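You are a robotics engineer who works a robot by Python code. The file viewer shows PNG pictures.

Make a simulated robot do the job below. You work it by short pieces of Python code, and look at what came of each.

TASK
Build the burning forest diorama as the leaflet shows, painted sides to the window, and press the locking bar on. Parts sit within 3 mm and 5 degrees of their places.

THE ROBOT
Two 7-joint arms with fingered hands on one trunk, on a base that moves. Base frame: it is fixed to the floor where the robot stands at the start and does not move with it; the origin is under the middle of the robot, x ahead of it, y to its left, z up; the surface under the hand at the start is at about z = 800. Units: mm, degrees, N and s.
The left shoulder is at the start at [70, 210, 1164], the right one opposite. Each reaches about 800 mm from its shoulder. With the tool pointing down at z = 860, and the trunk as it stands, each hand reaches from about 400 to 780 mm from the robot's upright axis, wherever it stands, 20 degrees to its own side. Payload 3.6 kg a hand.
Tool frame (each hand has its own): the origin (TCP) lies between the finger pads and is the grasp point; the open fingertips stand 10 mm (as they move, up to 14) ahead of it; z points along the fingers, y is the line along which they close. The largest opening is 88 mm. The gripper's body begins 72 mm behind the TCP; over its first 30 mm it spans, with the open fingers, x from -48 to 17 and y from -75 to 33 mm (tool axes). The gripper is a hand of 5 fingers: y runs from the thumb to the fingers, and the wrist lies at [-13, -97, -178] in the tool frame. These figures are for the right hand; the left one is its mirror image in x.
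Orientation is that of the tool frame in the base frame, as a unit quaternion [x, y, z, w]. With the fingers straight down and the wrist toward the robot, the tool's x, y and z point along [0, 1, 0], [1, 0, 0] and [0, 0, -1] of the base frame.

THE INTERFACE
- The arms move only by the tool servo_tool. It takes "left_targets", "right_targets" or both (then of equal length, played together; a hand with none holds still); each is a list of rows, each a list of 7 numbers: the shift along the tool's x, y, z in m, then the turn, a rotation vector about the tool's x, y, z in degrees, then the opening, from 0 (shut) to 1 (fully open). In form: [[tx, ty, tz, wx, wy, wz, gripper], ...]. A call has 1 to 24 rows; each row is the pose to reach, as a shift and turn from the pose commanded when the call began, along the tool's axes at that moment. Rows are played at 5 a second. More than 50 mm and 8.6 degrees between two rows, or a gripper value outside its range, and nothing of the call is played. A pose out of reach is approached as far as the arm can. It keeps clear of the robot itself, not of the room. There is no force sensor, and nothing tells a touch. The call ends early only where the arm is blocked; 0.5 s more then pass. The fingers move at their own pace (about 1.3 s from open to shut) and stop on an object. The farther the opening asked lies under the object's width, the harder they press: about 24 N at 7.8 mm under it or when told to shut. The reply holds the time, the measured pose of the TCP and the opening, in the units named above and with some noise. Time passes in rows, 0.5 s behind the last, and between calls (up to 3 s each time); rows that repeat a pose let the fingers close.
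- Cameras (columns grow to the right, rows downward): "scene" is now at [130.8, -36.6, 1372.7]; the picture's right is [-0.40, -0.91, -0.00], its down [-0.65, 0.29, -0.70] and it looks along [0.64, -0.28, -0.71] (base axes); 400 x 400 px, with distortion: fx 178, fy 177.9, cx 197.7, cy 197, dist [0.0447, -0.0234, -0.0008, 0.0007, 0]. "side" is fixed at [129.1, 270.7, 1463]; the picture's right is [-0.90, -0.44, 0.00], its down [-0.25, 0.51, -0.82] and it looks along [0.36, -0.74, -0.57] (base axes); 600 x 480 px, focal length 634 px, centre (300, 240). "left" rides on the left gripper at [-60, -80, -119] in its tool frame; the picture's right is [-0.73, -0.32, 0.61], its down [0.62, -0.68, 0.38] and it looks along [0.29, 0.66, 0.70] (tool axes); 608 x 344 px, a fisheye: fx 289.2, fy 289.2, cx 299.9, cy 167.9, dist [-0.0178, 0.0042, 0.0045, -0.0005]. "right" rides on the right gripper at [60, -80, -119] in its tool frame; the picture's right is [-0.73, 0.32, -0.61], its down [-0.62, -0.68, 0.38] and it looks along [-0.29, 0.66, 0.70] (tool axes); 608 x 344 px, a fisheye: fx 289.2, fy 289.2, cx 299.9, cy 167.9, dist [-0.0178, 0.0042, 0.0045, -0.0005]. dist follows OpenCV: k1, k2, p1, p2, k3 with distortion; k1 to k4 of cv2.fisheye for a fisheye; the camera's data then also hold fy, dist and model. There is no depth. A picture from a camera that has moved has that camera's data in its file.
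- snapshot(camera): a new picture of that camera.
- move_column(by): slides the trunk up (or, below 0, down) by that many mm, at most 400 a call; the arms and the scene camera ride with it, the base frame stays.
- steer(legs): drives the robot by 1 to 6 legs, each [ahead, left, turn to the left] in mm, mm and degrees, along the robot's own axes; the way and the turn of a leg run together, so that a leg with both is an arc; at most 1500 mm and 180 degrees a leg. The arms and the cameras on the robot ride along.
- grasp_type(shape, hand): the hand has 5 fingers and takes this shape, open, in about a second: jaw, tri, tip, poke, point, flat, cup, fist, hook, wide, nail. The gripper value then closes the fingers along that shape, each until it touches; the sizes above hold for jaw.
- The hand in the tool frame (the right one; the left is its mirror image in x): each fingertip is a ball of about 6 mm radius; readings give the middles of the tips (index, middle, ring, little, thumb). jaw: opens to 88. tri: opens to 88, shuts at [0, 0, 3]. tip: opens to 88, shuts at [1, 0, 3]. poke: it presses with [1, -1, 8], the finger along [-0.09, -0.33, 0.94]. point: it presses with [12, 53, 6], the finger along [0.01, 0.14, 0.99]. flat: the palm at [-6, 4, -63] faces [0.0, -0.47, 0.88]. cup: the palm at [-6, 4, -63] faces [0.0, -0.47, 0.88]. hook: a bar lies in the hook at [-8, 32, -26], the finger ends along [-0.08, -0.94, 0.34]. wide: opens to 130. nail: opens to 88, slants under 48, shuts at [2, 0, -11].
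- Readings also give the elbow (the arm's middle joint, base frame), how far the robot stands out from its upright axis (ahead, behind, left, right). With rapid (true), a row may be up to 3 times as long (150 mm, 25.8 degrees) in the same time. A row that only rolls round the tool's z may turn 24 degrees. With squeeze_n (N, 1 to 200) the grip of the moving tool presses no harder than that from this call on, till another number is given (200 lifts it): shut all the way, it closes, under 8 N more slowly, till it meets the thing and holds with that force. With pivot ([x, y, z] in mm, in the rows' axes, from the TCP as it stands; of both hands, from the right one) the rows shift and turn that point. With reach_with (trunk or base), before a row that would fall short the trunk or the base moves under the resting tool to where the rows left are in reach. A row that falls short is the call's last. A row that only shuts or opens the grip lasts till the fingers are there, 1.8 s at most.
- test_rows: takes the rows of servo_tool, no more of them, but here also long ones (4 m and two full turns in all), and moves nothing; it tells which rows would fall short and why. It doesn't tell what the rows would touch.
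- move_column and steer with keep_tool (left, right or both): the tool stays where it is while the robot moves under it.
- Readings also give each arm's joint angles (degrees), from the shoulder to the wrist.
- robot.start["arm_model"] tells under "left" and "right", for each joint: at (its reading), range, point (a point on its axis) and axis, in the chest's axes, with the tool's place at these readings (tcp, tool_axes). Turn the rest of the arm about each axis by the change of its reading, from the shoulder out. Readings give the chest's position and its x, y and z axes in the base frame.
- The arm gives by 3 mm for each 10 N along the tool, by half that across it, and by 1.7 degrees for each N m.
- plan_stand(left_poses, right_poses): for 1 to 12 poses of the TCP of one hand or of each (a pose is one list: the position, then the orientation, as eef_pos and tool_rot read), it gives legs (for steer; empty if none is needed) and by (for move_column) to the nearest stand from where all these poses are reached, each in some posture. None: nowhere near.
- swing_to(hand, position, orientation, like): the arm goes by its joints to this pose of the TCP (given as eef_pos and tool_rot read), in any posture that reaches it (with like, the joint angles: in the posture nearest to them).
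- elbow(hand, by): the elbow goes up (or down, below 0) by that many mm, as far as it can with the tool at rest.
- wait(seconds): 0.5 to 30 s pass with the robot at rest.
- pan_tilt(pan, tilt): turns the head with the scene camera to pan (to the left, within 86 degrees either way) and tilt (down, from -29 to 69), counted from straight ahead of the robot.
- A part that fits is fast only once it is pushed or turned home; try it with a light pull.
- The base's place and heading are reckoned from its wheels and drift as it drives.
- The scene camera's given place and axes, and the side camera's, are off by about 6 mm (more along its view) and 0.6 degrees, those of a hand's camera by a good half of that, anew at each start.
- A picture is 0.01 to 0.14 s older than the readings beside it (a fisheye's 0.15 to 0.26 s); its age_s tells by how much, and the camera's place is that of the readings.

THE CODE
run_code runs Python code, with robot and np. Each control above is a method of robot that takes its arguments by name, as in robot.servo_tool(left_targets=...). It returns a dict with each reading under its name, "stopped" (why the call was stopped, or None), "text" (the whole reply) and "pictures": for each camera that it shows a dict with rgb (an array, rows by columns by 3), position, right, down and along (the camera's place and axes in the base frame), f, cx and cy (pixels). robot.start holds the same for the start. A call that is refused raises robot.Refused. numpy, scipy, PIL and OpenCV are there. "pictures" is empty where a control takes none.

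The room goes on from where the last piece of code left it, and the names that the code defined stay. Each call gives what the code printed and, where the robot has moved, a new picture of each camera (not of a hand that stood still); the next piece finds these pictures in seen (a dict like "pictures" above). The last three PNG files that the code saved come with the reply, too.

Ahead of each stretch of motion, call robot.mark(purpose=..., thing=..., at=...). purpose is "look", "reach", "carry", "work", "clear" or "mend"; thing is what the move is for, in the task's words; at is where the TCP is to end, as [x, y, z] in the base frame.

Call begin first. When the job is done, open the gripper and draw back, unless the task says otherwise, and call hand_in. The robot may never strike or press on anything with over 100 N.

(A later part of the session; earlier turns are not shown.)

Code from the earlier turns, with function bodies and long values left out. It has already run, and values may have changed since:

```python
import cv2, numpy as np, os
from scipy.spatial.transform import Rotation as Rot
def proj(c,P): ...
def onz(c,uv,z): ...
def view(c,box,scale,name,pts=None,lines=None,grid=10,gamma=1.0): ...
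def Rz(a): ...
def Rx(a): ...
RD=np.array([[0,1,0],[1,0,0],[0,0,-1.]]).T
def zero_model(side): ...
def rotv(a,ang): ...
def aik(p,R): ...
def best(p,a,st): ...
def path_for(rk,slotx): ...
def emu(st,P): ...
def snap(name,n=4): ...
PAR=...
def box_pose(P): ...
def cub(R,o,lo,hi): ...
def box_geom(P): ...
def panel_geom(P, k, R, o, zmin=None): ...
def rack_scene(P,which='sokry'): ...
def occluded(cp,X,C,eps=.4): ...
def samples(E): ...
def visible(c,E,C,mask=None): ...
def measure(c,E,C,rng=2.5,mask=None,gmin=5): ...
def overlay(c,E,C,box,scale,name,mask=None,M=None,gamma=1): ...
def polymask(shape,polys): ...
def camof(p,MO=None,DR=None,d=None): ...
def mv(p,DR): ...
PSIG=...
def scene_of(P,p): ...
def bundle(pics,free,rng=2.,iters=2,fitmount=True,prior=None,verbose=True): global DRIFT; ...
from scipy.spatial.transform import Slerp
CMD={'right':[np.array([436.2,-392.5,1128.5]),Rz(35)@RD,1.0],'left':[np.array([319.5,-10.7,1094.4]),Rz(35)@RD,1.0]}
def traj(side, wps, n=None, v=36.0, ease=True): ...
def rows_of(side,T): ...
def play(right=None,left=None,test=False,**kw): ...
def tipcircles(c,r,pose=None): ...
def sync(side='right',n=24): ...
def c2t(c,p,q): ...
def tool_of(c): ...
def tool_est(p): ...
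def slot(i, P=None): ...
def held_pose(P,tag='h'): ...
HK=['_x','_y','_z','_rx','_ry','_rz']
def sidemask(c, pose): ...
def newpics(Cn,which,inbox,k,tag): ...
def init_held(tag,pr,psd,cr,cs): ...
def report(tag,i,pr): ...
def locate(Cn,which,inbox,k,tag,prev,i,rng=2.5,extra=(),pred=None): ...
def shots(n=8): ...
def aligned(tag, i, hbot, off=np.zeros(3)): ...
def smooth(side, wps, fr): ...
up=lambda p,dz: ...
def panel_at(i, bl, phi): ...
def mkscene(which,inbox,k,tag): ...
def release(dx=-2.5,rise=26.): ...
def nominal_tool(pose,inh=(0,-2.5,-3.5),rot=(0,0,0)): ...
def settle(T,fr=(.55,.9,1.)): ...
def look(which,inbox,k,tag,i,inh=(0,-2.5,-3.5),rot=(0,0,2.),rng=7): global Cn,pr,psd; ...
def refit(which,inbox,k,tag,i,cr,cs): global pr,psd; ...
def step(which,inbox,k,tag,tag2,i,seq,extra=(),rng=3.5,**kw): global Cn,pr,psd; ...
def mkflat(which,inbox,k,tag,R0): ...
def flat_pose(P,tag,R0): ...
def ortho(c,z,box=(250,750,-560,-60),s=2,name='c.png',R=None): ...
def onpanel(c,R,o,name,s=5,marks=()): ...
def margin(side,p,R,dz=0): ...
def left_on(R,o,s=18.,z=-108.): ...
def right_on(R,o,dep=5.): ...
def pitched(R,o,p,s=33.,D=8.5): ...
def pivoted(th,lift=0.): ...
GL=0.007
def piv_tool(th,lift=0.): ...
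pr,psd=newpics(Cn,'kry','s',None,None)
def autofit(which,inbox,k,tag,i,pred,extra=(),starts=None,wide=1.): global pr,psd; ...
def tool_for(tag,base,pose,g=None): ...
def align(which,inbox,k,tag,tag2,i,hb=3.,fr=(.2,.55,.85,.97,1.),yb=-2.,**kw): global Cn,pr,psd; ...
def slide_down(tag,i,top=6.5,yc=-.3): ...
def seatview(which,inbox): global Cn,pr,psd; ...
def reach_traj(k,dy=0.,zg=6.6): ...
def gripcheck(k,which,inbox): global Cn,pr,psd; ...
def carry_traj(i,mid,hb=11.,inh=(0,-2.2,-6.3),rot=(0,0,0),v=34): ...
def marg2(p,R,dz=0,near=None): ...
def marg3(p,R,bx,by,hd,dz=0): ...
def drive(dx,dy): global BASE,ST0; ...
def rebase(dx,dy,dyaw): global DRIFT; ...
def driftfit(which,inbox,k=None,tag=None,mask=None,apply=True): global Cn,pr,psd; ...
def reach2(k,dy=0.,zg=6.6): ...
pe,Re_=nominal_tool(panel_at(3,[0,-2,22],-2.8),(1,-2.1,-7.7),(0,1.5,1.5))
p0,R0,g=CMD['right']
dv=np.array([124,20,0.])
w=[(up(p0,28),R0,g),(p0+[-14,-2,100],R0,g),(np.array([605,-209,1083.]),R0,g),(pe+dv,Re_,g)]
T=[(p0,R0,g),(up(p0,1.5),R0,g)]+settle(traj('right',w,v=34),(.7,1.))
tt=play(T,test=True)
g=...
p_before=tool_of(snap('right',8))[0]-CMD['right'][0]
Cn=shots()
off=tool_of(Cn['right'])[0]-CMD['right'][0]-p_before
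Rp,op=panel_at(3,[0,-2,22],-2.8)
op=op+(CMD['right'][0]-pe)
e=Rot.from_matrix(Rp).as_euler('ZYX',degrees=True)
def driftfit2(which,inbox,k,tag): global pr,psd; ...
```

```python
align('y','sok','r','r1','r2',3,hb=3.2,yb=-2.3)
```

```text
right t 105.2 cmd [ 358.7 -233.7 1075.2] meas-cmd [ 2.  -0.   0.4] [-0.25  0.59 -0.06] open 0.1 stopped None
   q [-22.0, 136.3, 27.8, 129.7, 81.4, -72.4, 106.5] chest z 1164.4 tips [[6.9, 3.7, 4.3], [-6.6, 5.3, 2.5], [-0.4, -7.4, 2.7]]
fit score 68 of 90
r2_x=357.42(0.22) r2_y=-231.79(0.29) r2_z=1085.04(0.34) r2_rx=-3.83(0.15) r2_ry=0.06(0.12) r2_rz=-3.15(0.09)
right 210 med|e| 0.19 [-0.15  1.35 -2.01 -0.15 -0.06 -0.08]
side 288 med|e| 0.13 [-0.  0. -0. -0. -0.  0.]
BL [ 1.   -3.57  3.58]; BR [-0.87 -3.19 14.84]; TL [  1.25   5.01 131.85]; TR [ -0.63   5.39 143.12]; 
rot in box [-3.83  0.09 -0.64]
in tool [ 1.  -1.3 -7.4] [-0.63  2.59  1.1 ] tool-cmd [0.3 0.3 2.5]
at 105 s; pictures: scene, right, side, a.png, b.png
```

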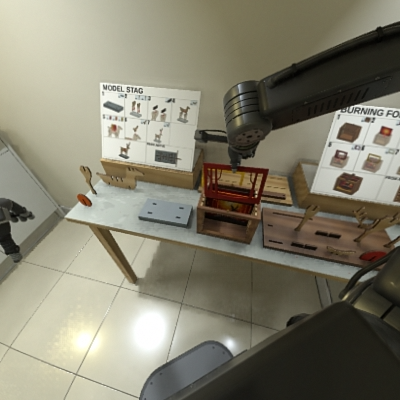

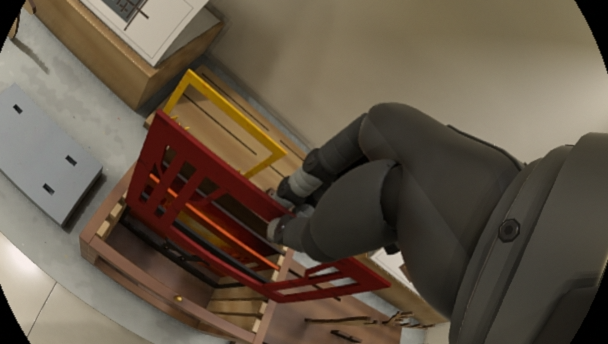

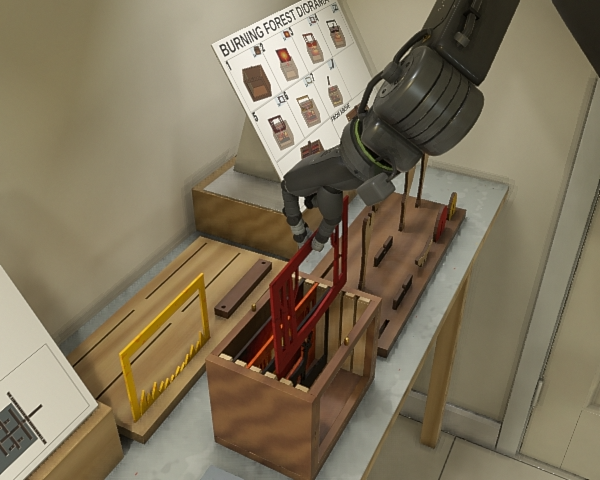

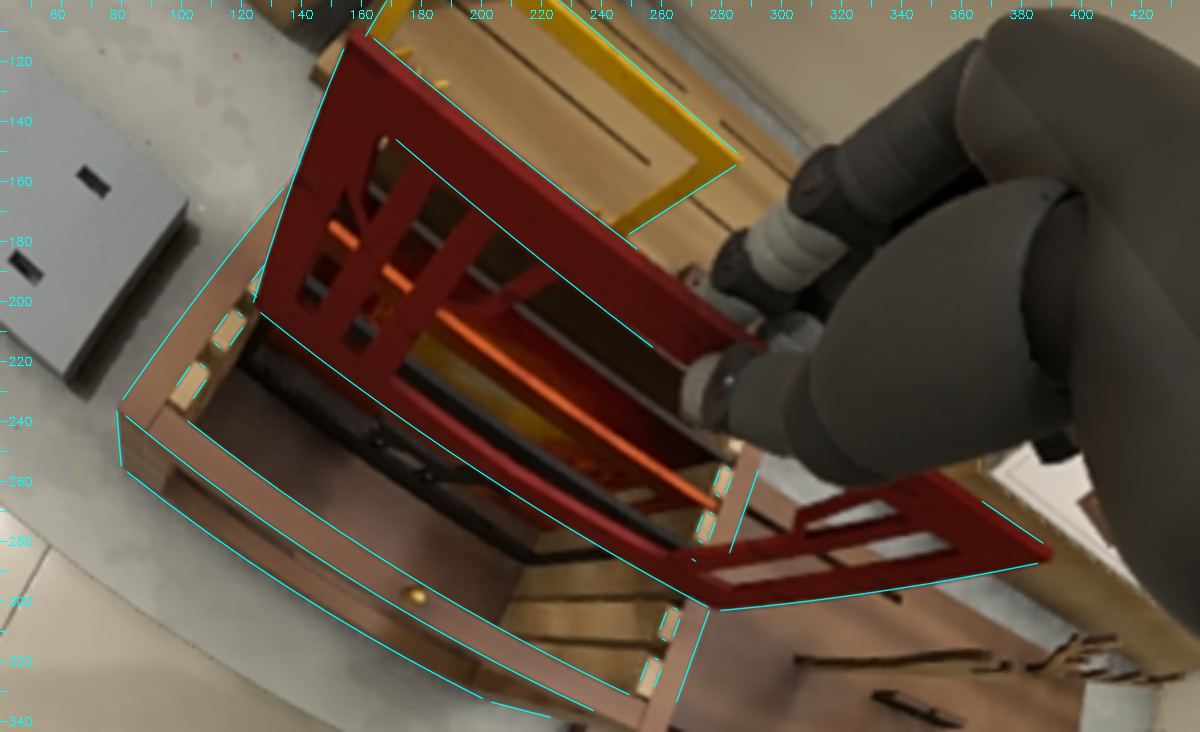

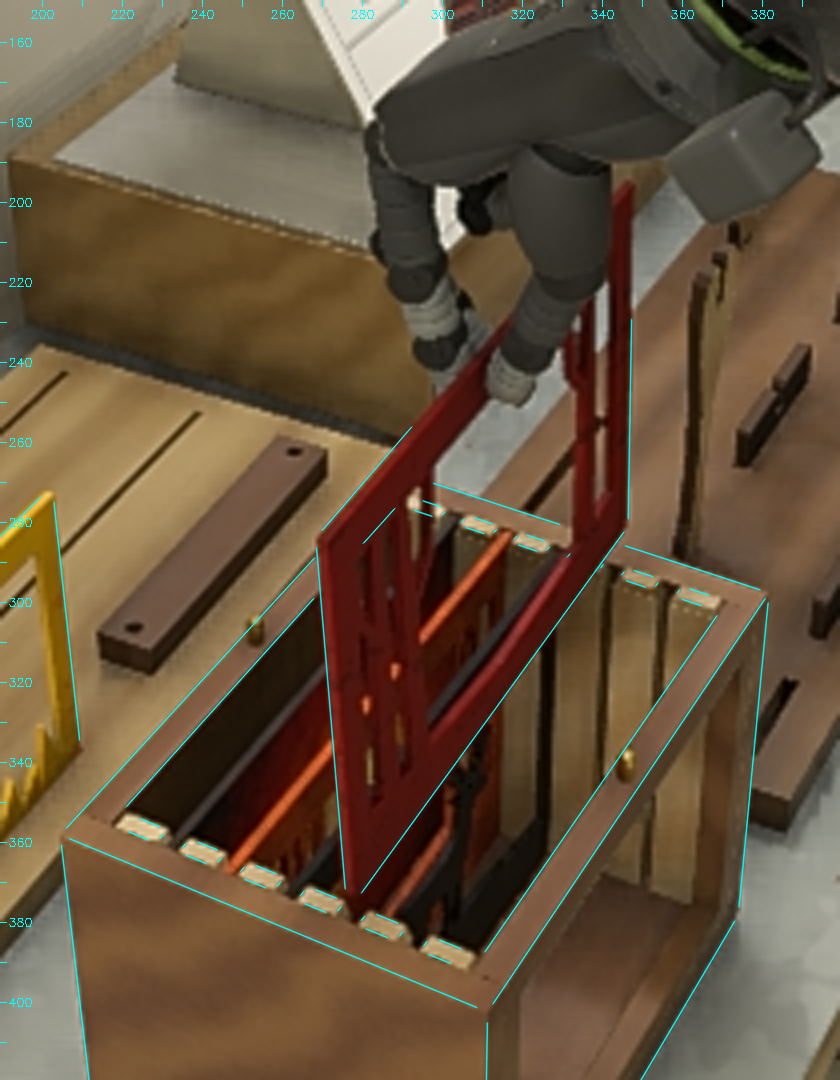

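```python
step('y','sok','r','r2','r3',3,[([.2,-2.4,2.6],-3.7),([0,-2.2,1.],-3.7),([0,-2.0,-2.5],-3.7),([0,-1.0,-5],-3.8),([0,-.3,-5.6],-3.9)])
```

```text
right t 106.6 cmd [ 358.5 -230.2 1066.1] meas-cmd [1.1 0.  2.1] [-0.05  0.02 -0.11] open 0.1 stopped None
   q [-23.4, 136.8, 27.6, 130.6, 79.4, -71.6, 108.6] chest z 1164.4 tips [[6.9, 3.7, 4.3], [-6.6, 5.3, 2.5], [-0.4, -7.4, 2.7]]
fit score 69 of 88
r3_x=356.58(0.22) r3_y=-229.62(0.28) r3_z=1074.97(0.35) r3_rx=-3.70(0.16) r3_ry=-0.25(0.12) r3_rz=-2.57(0.09)
right 197 med|e| 0.19 [ 0.41  1.39 -0.05 -0.14 -0.   -0.14]
side 286 med|e| 0.13 [ 0.  0. -0. -0.  0.  0.]
BL [ 0.04 -1.15 -6.32]; BR [-0.19 -0.79  4.58]; TL [ -0.52   7.16 121.97]; TR [ -0.75   7.51 132.87]; 
rot in box [-3.7  -0.25 -0.07]
in tool [ 1.  -1.3 -7.6] [-0.55  2.72  1.15] tool-cmd [-0.3 -0.9  1.4]
at 107 s; pictures: scene, right, side, a.png, b.png
```

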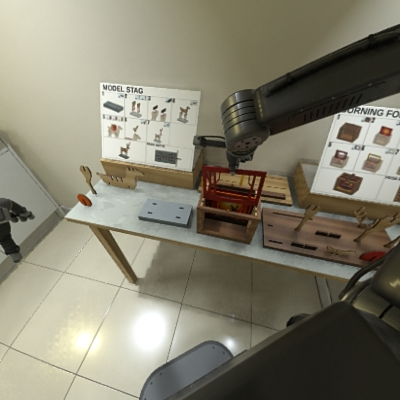

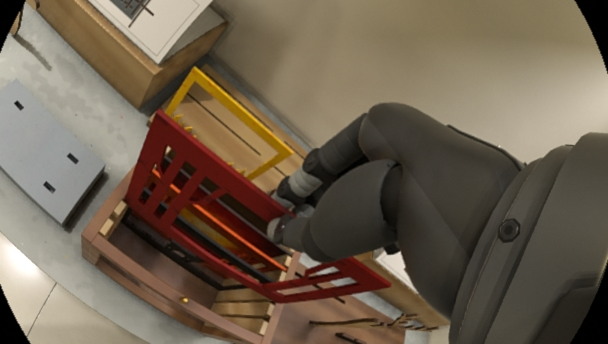

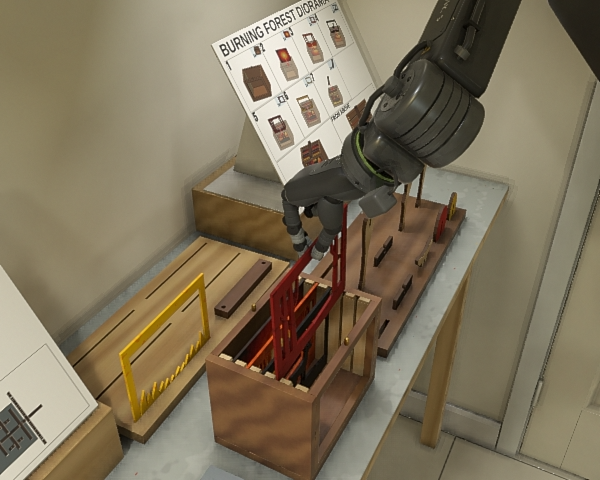

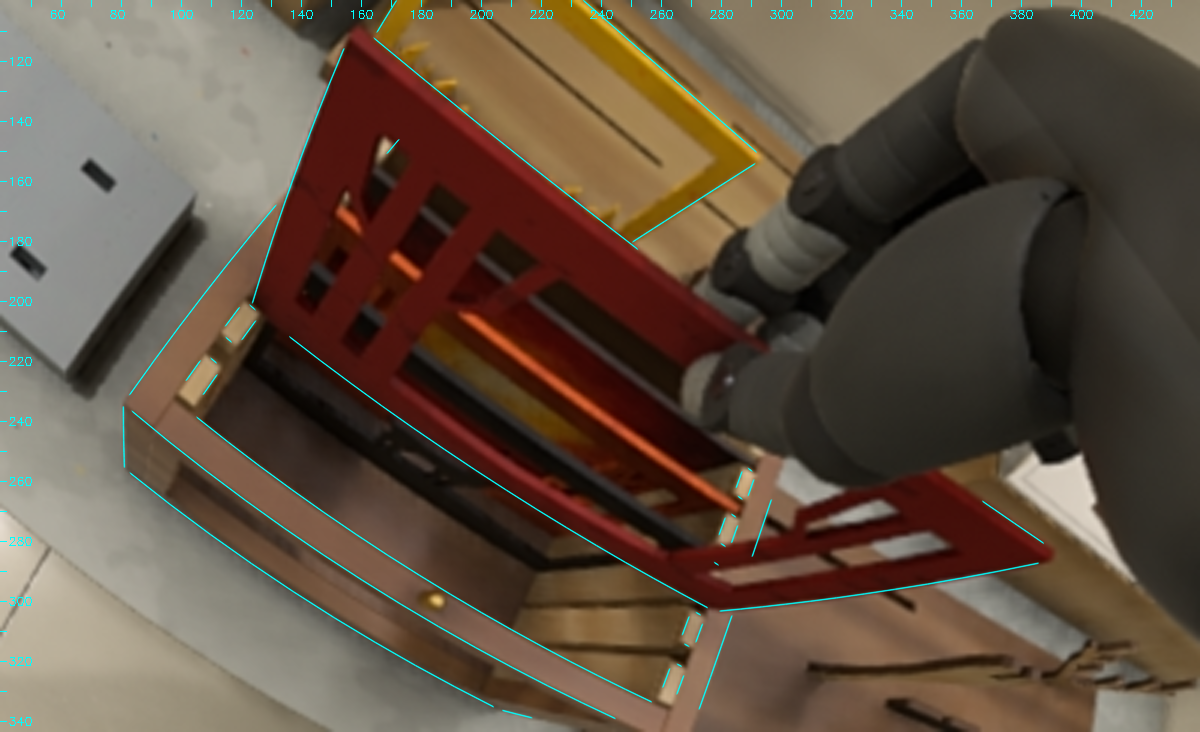

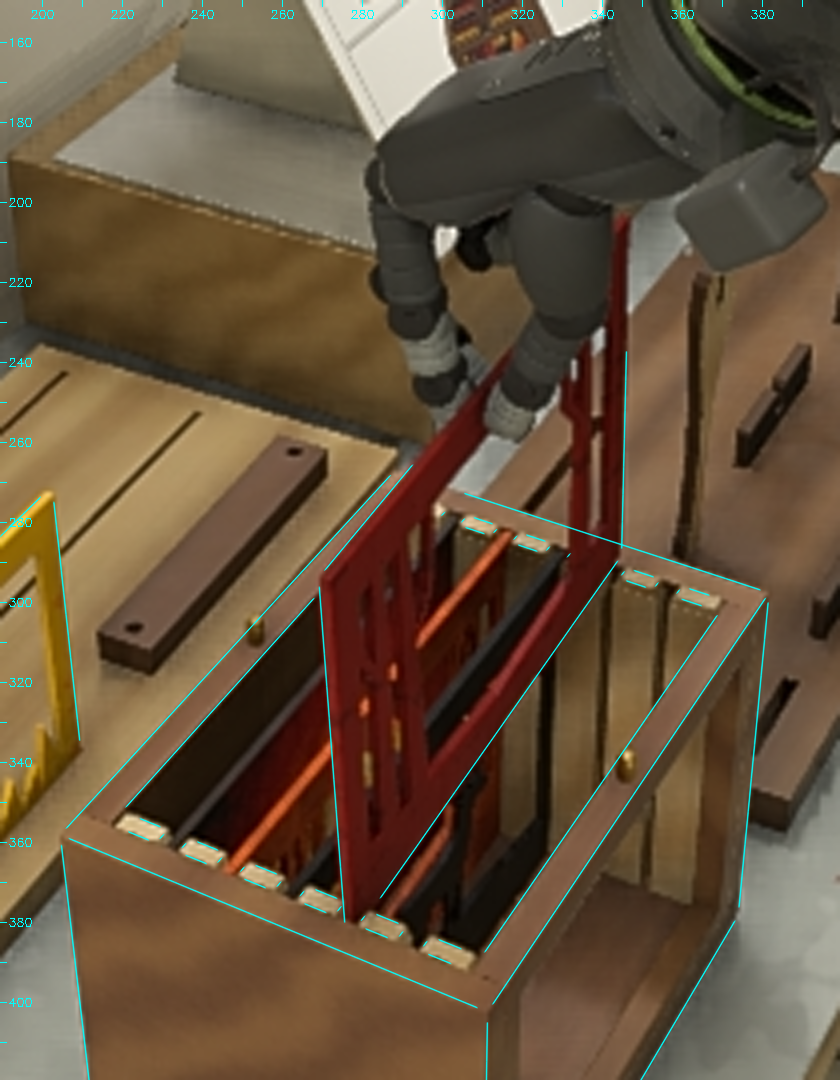

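```python
step('y','sok','r','r3','r4',3,[([0,.7,-6.6],-3.4),([0,1.1,-7.2],-2.9),([0,1.2,-8.2],-2.2),([0,1.1,-10],-1.3),([0,.7,-14],-.6),([0,.1,-19],-.1),([0,0,-20],0)])
```

```text
right t 108.4 cmd [ 358.8 -237.  1047.2] meas-cmd [ 0.9 -0.3  1. ] [ 0.06  0.22 -0.07] open 0.1 stopped None
   q [-23.8, 132.6, 24.8, 133.4, 73.3, -69.3, 112.4] chest z 1164.4 tips [[6.9, 3.7, 4.3], [-6.6, 5.3, 2.5], [-0.4, -7.4, 2.7]]
fit score 52 of 83
r4_x=356.71(0.25) r4_y=-235.84(0.31) r4_z=1053.85(0.40) r4_rx=-0.29(0.22) r4_ry=-0.48(0.14) r4_rz=-2.68(0.12)
right 196 med|e| 0.34 [-0.49  0.86 -4.15 -0.07 -0.1   0.13]
side 287 med|e| 0.14 [ 0.  0. -0. -0.  0.  0.]
BL [  1.1    0.46 -22.68]; BR [  0.58   0.47 -21.83]; TL [3.0000e-02 1.1200e+00 1.0587e+02]; TR [ -0.49   1.12 106.73]; 
rot in box [-0.29 -0.48 -0.17]
in tool [ 1.1 -1.8 -4.1] [-1.03  2.33  1.1 ] tool-cmd [-0.2 -0.   2.6]
at 108 s; pictures: scene, right, side, a.png, b.png
```

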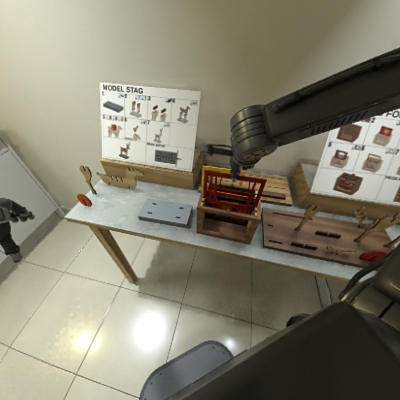

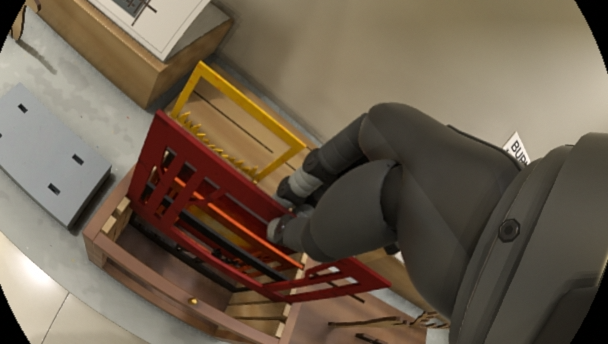

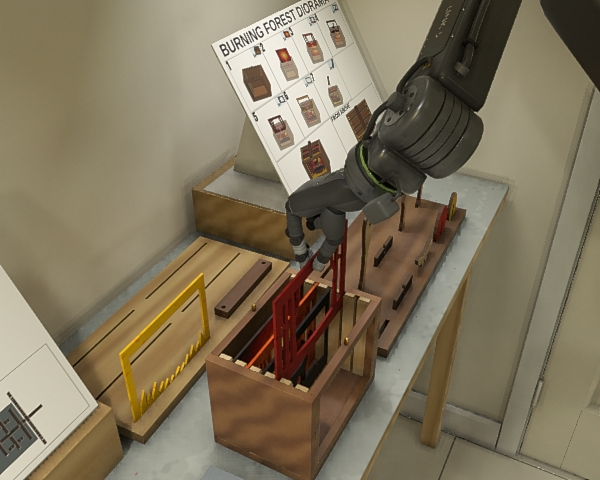

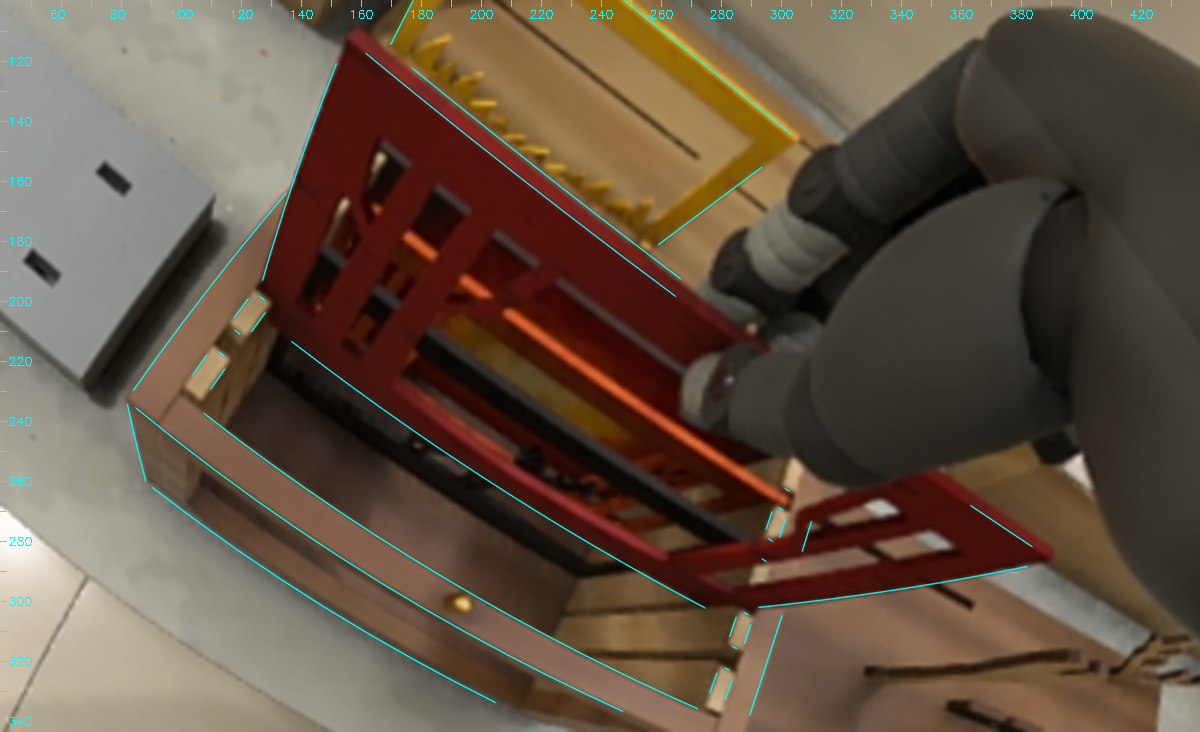

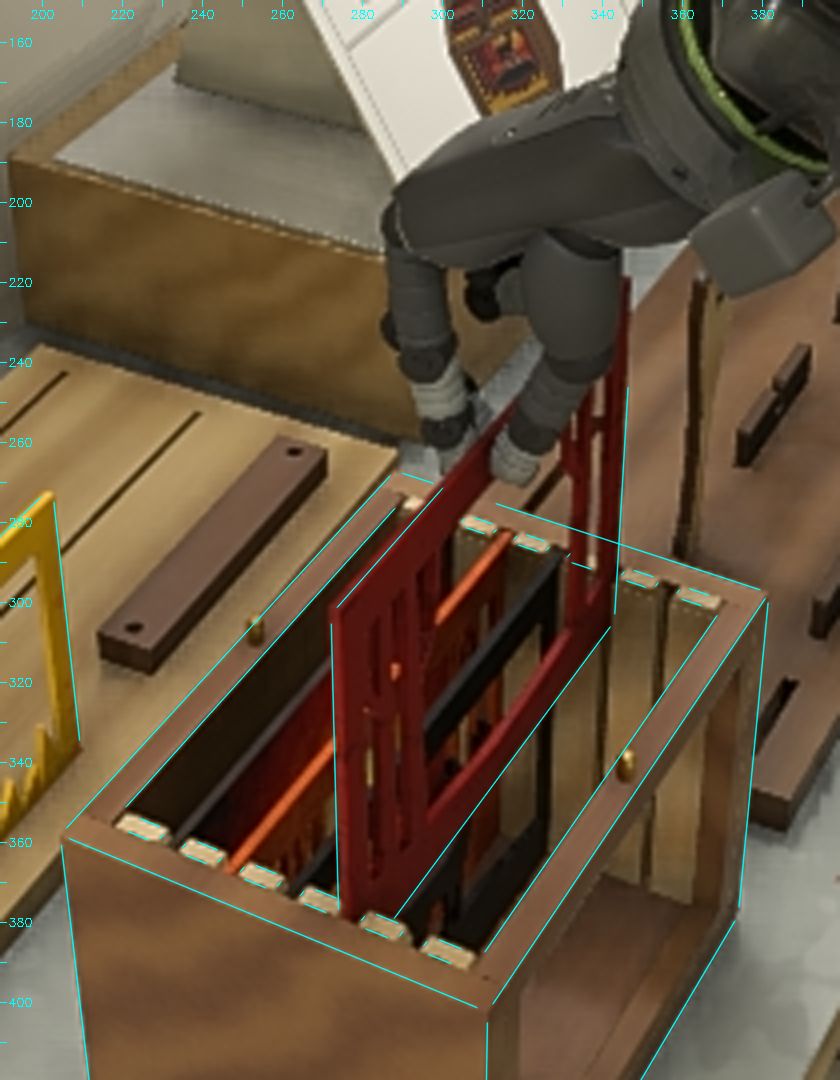

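```python
def settag(tag,pose):
    e=Rot.from_matrix(pose[0]).as_euler('ZYX',degrees=True); PAR.update(zip([tag+q for q in HK],[*pose[1],e[2],e[1],e[0]]))
settag('r4',panel_at(3,[0,0,-20.3],-.1))
r=slide_down('r4',3,top=7.5,yc=-.2)
Cn=shots(); view(Cn['right'],(40,80,440,344),3,'a.png'); view(Cn['side'],(200,230,390,410),5,'b.png')
```

```text
right t 110.8 cmd [ 358.8 -237.4  946.3] meas-cmd [ 0.7 -1.2  1.2] [-0.13  0.14 -0.08] open 0.1 stopped None
   q [-42.2, 134.5, 22.6, 134.1, 53.7, -67.3, 129.2] chest z 1164.4 tips [[6.9, 3.7, 4.3], [-6.6, 5.3, 2.5], [-0.4, -7.4, 2.7]]
at 111 s; pictures: scene, right, side, a.png, b.png
```

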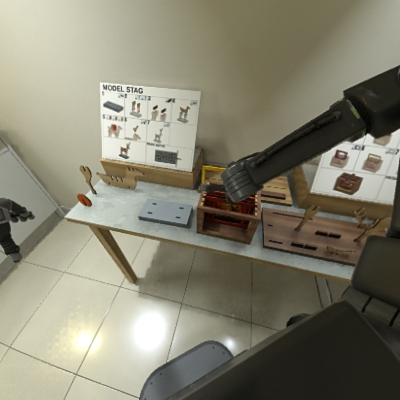

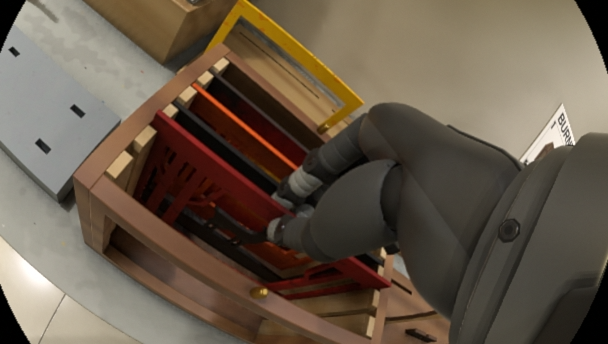

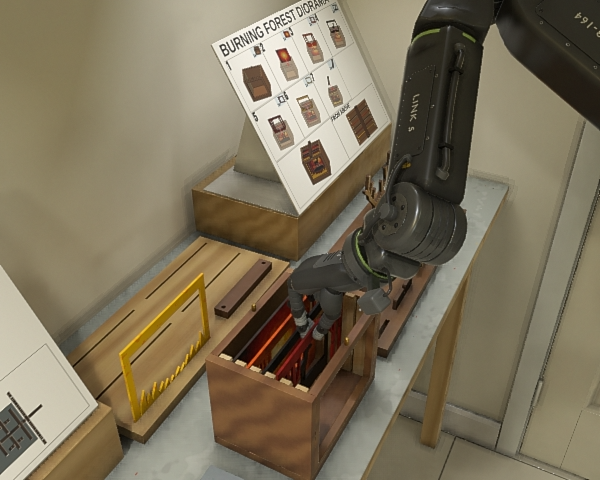

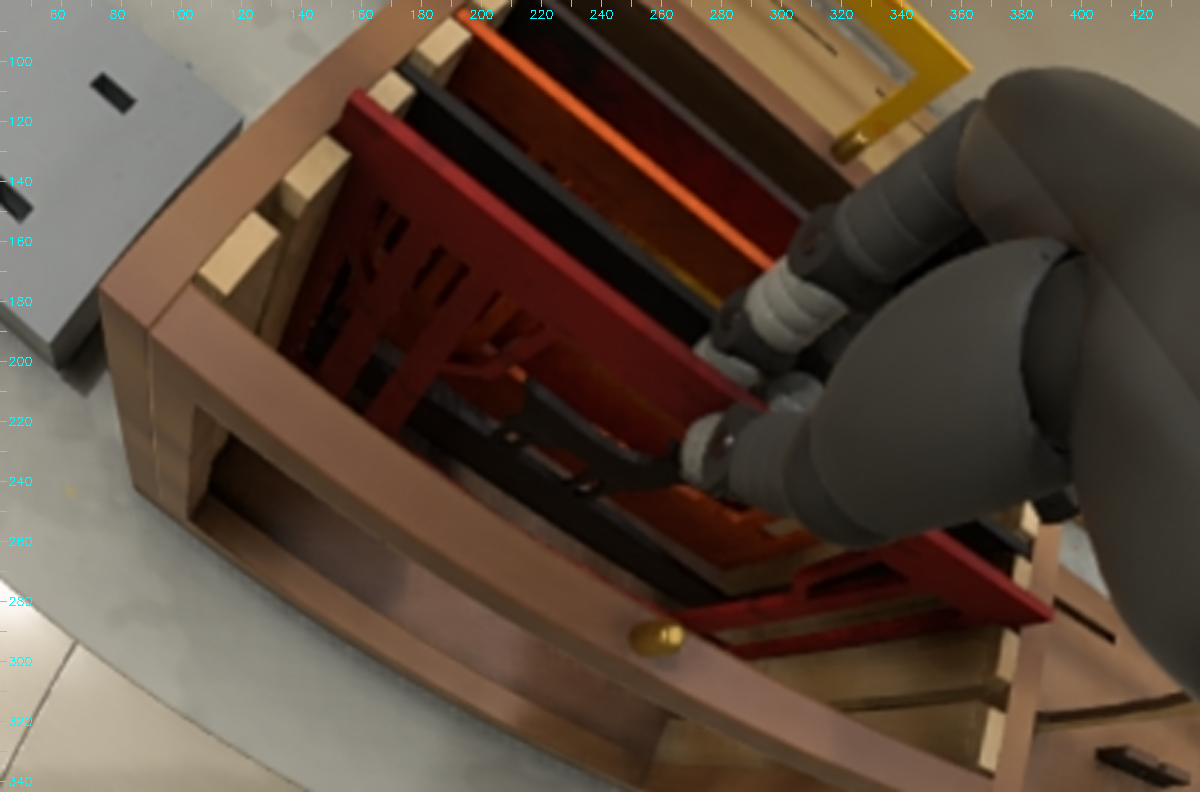

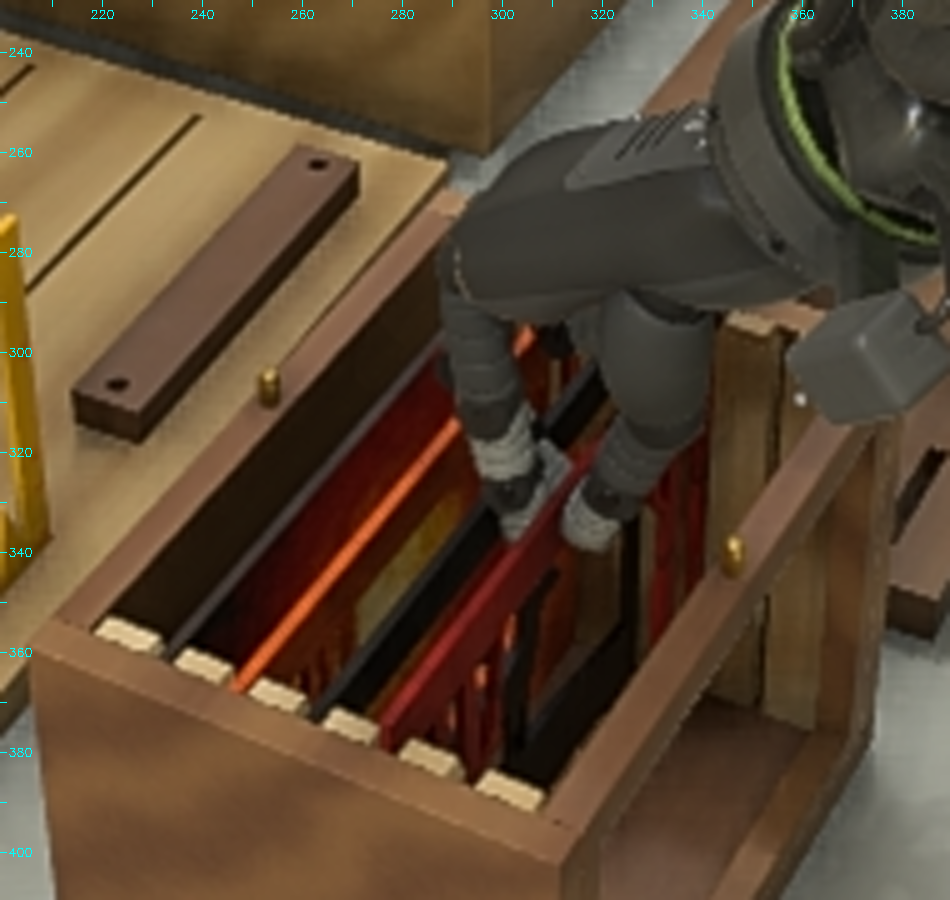

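```python
robot.mark(purpose='clear',thing='dark red tree frame',at=[357,-237,973])
T=release(-1.5); tt=play(T,test=True); print(tt[:200]); play(T)
seatview('y','sokr')
```

```text
every row is in reach
right 
right t 112.6 cmd [ 357.3 -237.3  972.8] meas-cmd [ 1.4 -1.   1.7] [-0.13  0.14 -0.08] open 23.9 stopped None
   q [-36.9, 133.7, 22.9, 135.0, 58.7, -67.7, 125.2] chest z 1164.4 tips [[6.9, 17.6, 3.6], [-8.5, 16.7, 2.7], [0.9, -17.8, 2.7]]
bx=375.79(0.09) by=-237.87(0.13) byaw=-2.55(0.06)
right 171 med|e| 0.17 [-0.03 -0.03 -1.4  -0.15 -0.13 -0.07]
side 192 med|e| 0.11 [-0. -0. -0.  0.  0.  0.]
at 113 s; pictures: scene, right, side, a.png, b.png
```

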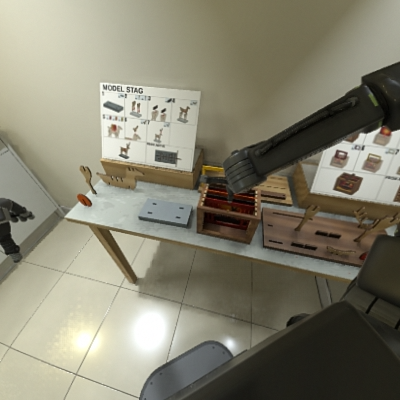

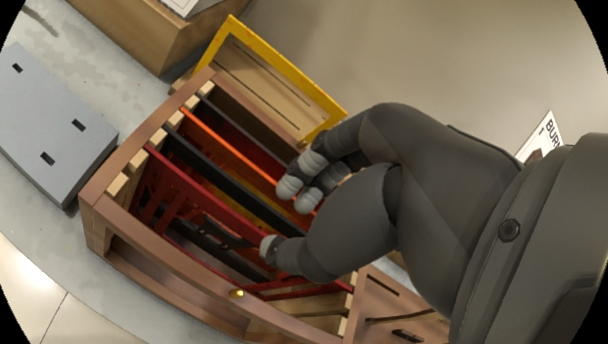

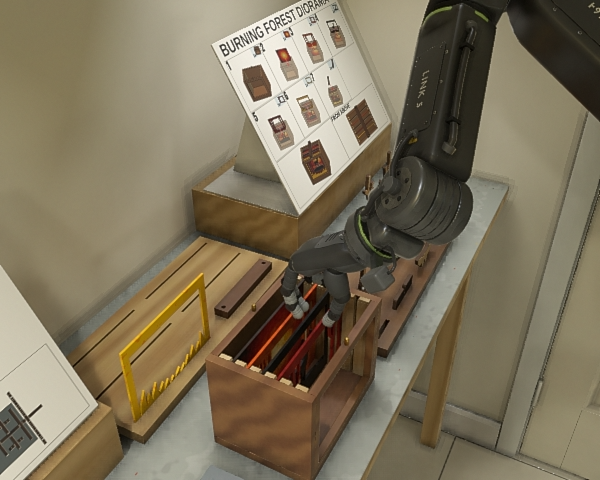

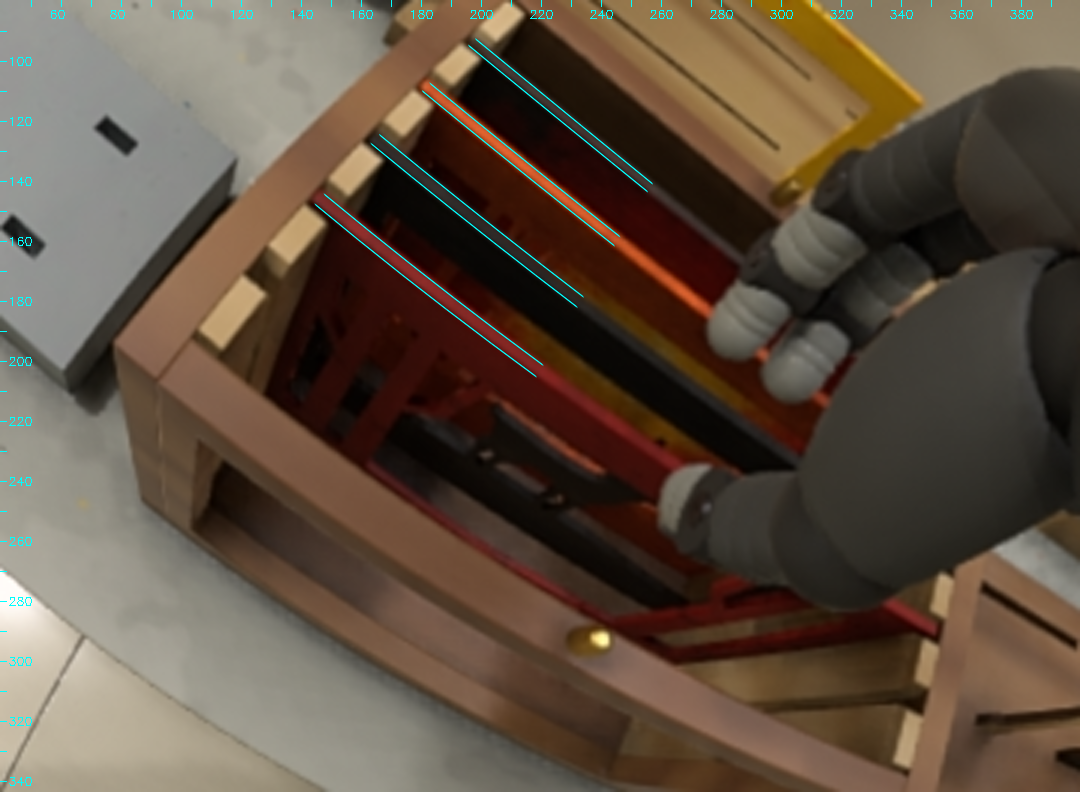

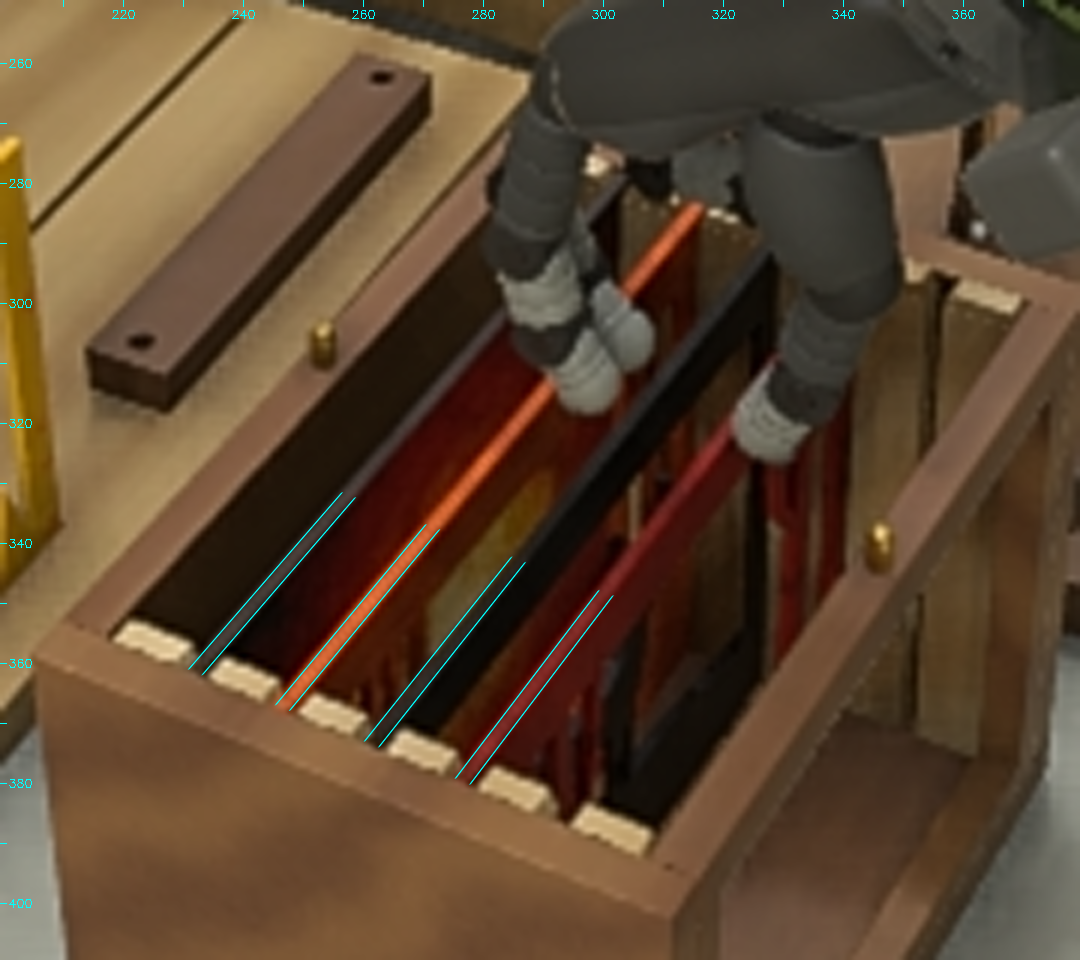

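```python
te,Re=tool_est(pr); cs=camof(psd)
L=[]
for z in (5,0,-5,-10,-15,-20,-25,-30,-40):
    L.append(proj(cs,np.array([te+Re@np.array([0,y,z]) for y in (-50,-10)])))
for y in (-50,-40,-30,-20,-10):
    L.append(proj(cs,np.array([te+Re@np.array([0,y,z]) for z in (5,-40)])))
view(Cn['side'],(300,270,365,345),14,'a.png',lines=L,gamma=.7)
print(te, Re)
T,tg,Rg=reach2('y'); print(tg,play(T,test=True)[:300])
```

```text
[ 356.56398834 -237.28371816  974.16937657] [[ 0.06448791  0.99675796  0.04811323]
 [ 0.99783156 -0.06504366  0.01007446]
 [ 0.01317126  0.04735922 -0.99879108]]
[ 545.03856399 -201.58250401  931.15721174] every row is in reach
right
at 113 s; pictures: scene, side, a.png
```

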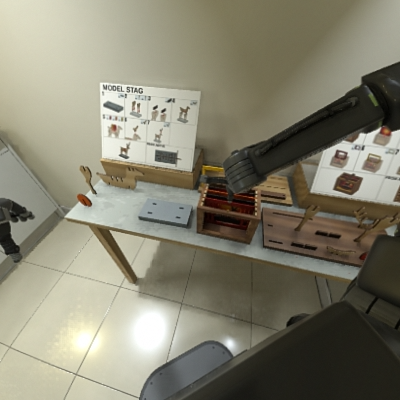

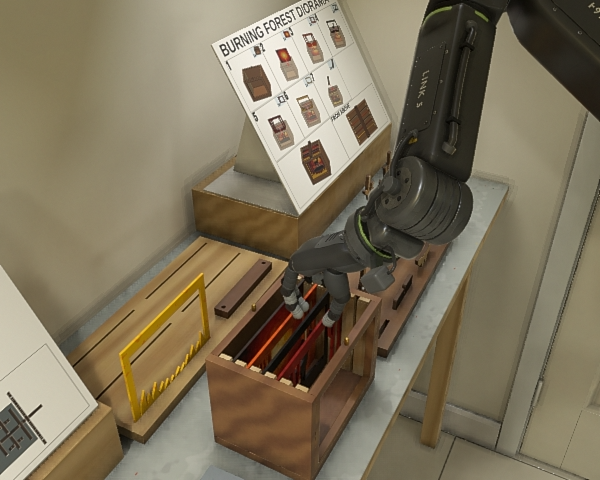

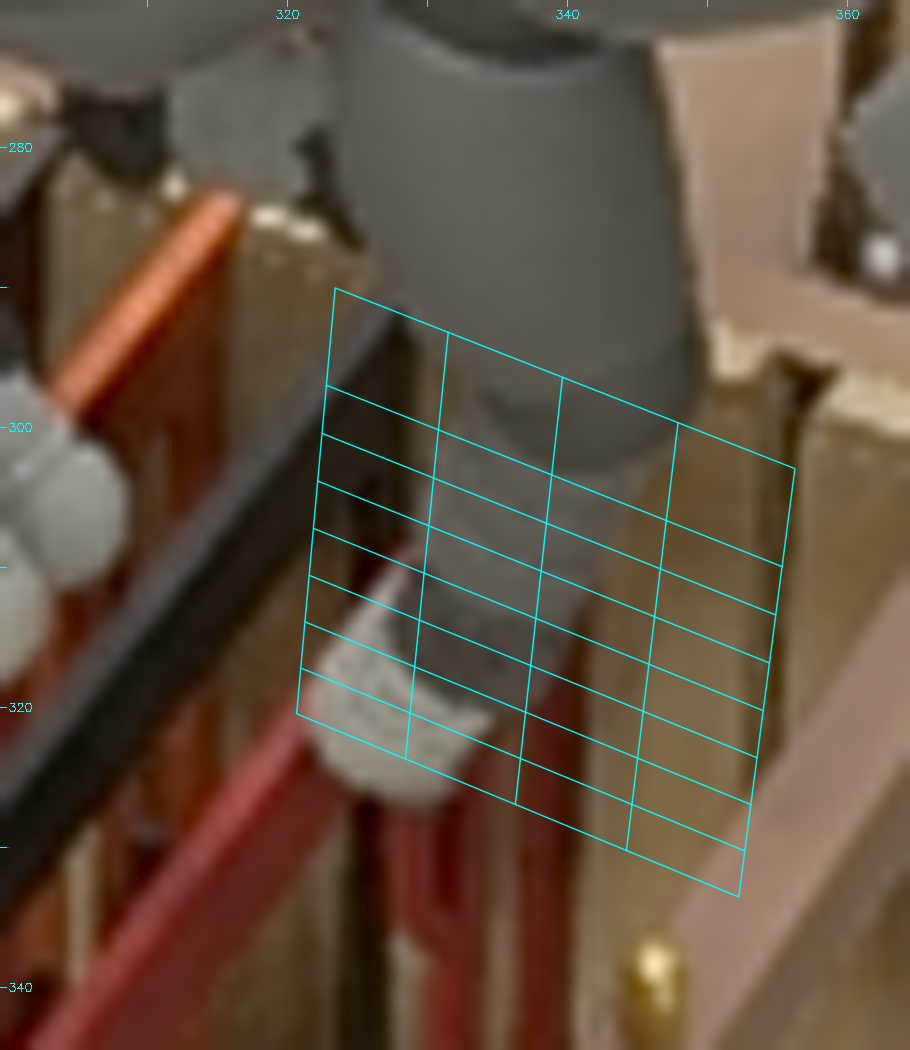

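```python
robot.mark(purpose='reach',thing='yellow grass frame',at=[545,-210,931])
def reach3(k,dy=0.,zg=6.6):
    Rg=Rz(PAR[k+'yaw'])@RD; tg=np.array([PAR[k+'x']+1.2,PAR[k+'y']+dy,PAR['ptop']-zg]); p0=CMD['right'][0]
    d=tg-p0; u=d[:2]/np.linalg.norm(d[:2]); u=np.r_[u,0]
    a=p0+u*50; a[2]=980; b=tg-u*40; b[2]=976
    Rm=Slerp([0,1],Rot.from_matrix([CMD['right'][1],Rg]))(.35).as_matrix()
    T=traj('right',[(a,Rm,.25),(b,Rg,.25),(up(tg-u*3,30),Rg,.25),(up(tg,15),Rg,.2),(tg,Rg,.16)],v=34)
    return T+[(tg,Rg,.16),(tg,Rg,GL)],tg,Rg
T,tg,Rg=reach3('y',-8,6.3); tt=play(T,test=True); print(tt[:300])
for p,R,g in T: print(np.round(p,1),round(g,3))
if 'every row' in tt:
    play(T,squeeze_n=7); gripcheck('y','','sokr')
```

```text
every row is in reach
right 
[ 364.3 -236.3  974.3] 0.25
[ 383.1 -233.5  977.9] 0.25
[ 410.4 -229.5  980. ] 0.25
[ 438.3 -225.3  979.6] 0.25
[ 466.3 -221.2  978.6] 0.25
[ 493.8 -217.1  976.9] 0.25
[ 522.7 -212.8  972.4] 0.25
[ 542.7 -209.8  958.1] 0.236
[ 544.4 -209.6  938.4] 0.179
[ 544.4 -209.6  931.5] 0.16
[ 544.4 -209.6  931.5] 0.16
[ 544.4 -209.6  931.5] 0.007
right t 116.6 cmd [ 544.4 -209.6  931.5] meas-cmd [-0.   0.7 -0.2] [0.24 0.24 0.18] open 0.1 stopped None
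   q [-59.6, 138.6, 30.1, 87.4, 73.0, -45.5, 90.4] chest z 1164.3 tips [[7.0, 3.2, 3.8], [-6.9, 3.7, 2.6], [0.1, -8.3, 3.0]]
yx=540.11(0.27) yy=-202.30(0.28) yyaw=-0.17(0.16)
right 47 med|e| 0.27 [ 0.05  0.52 -1.98 -0.   -0.14 -0.09]
side 247 med|e| 0.14 [ 0.  0.  0. -0.  0.  0.]
top middle in tool [ 6.5 -3.  -5.4]
at 117 s; pictures: scene, right, side, a.png, c.png
```

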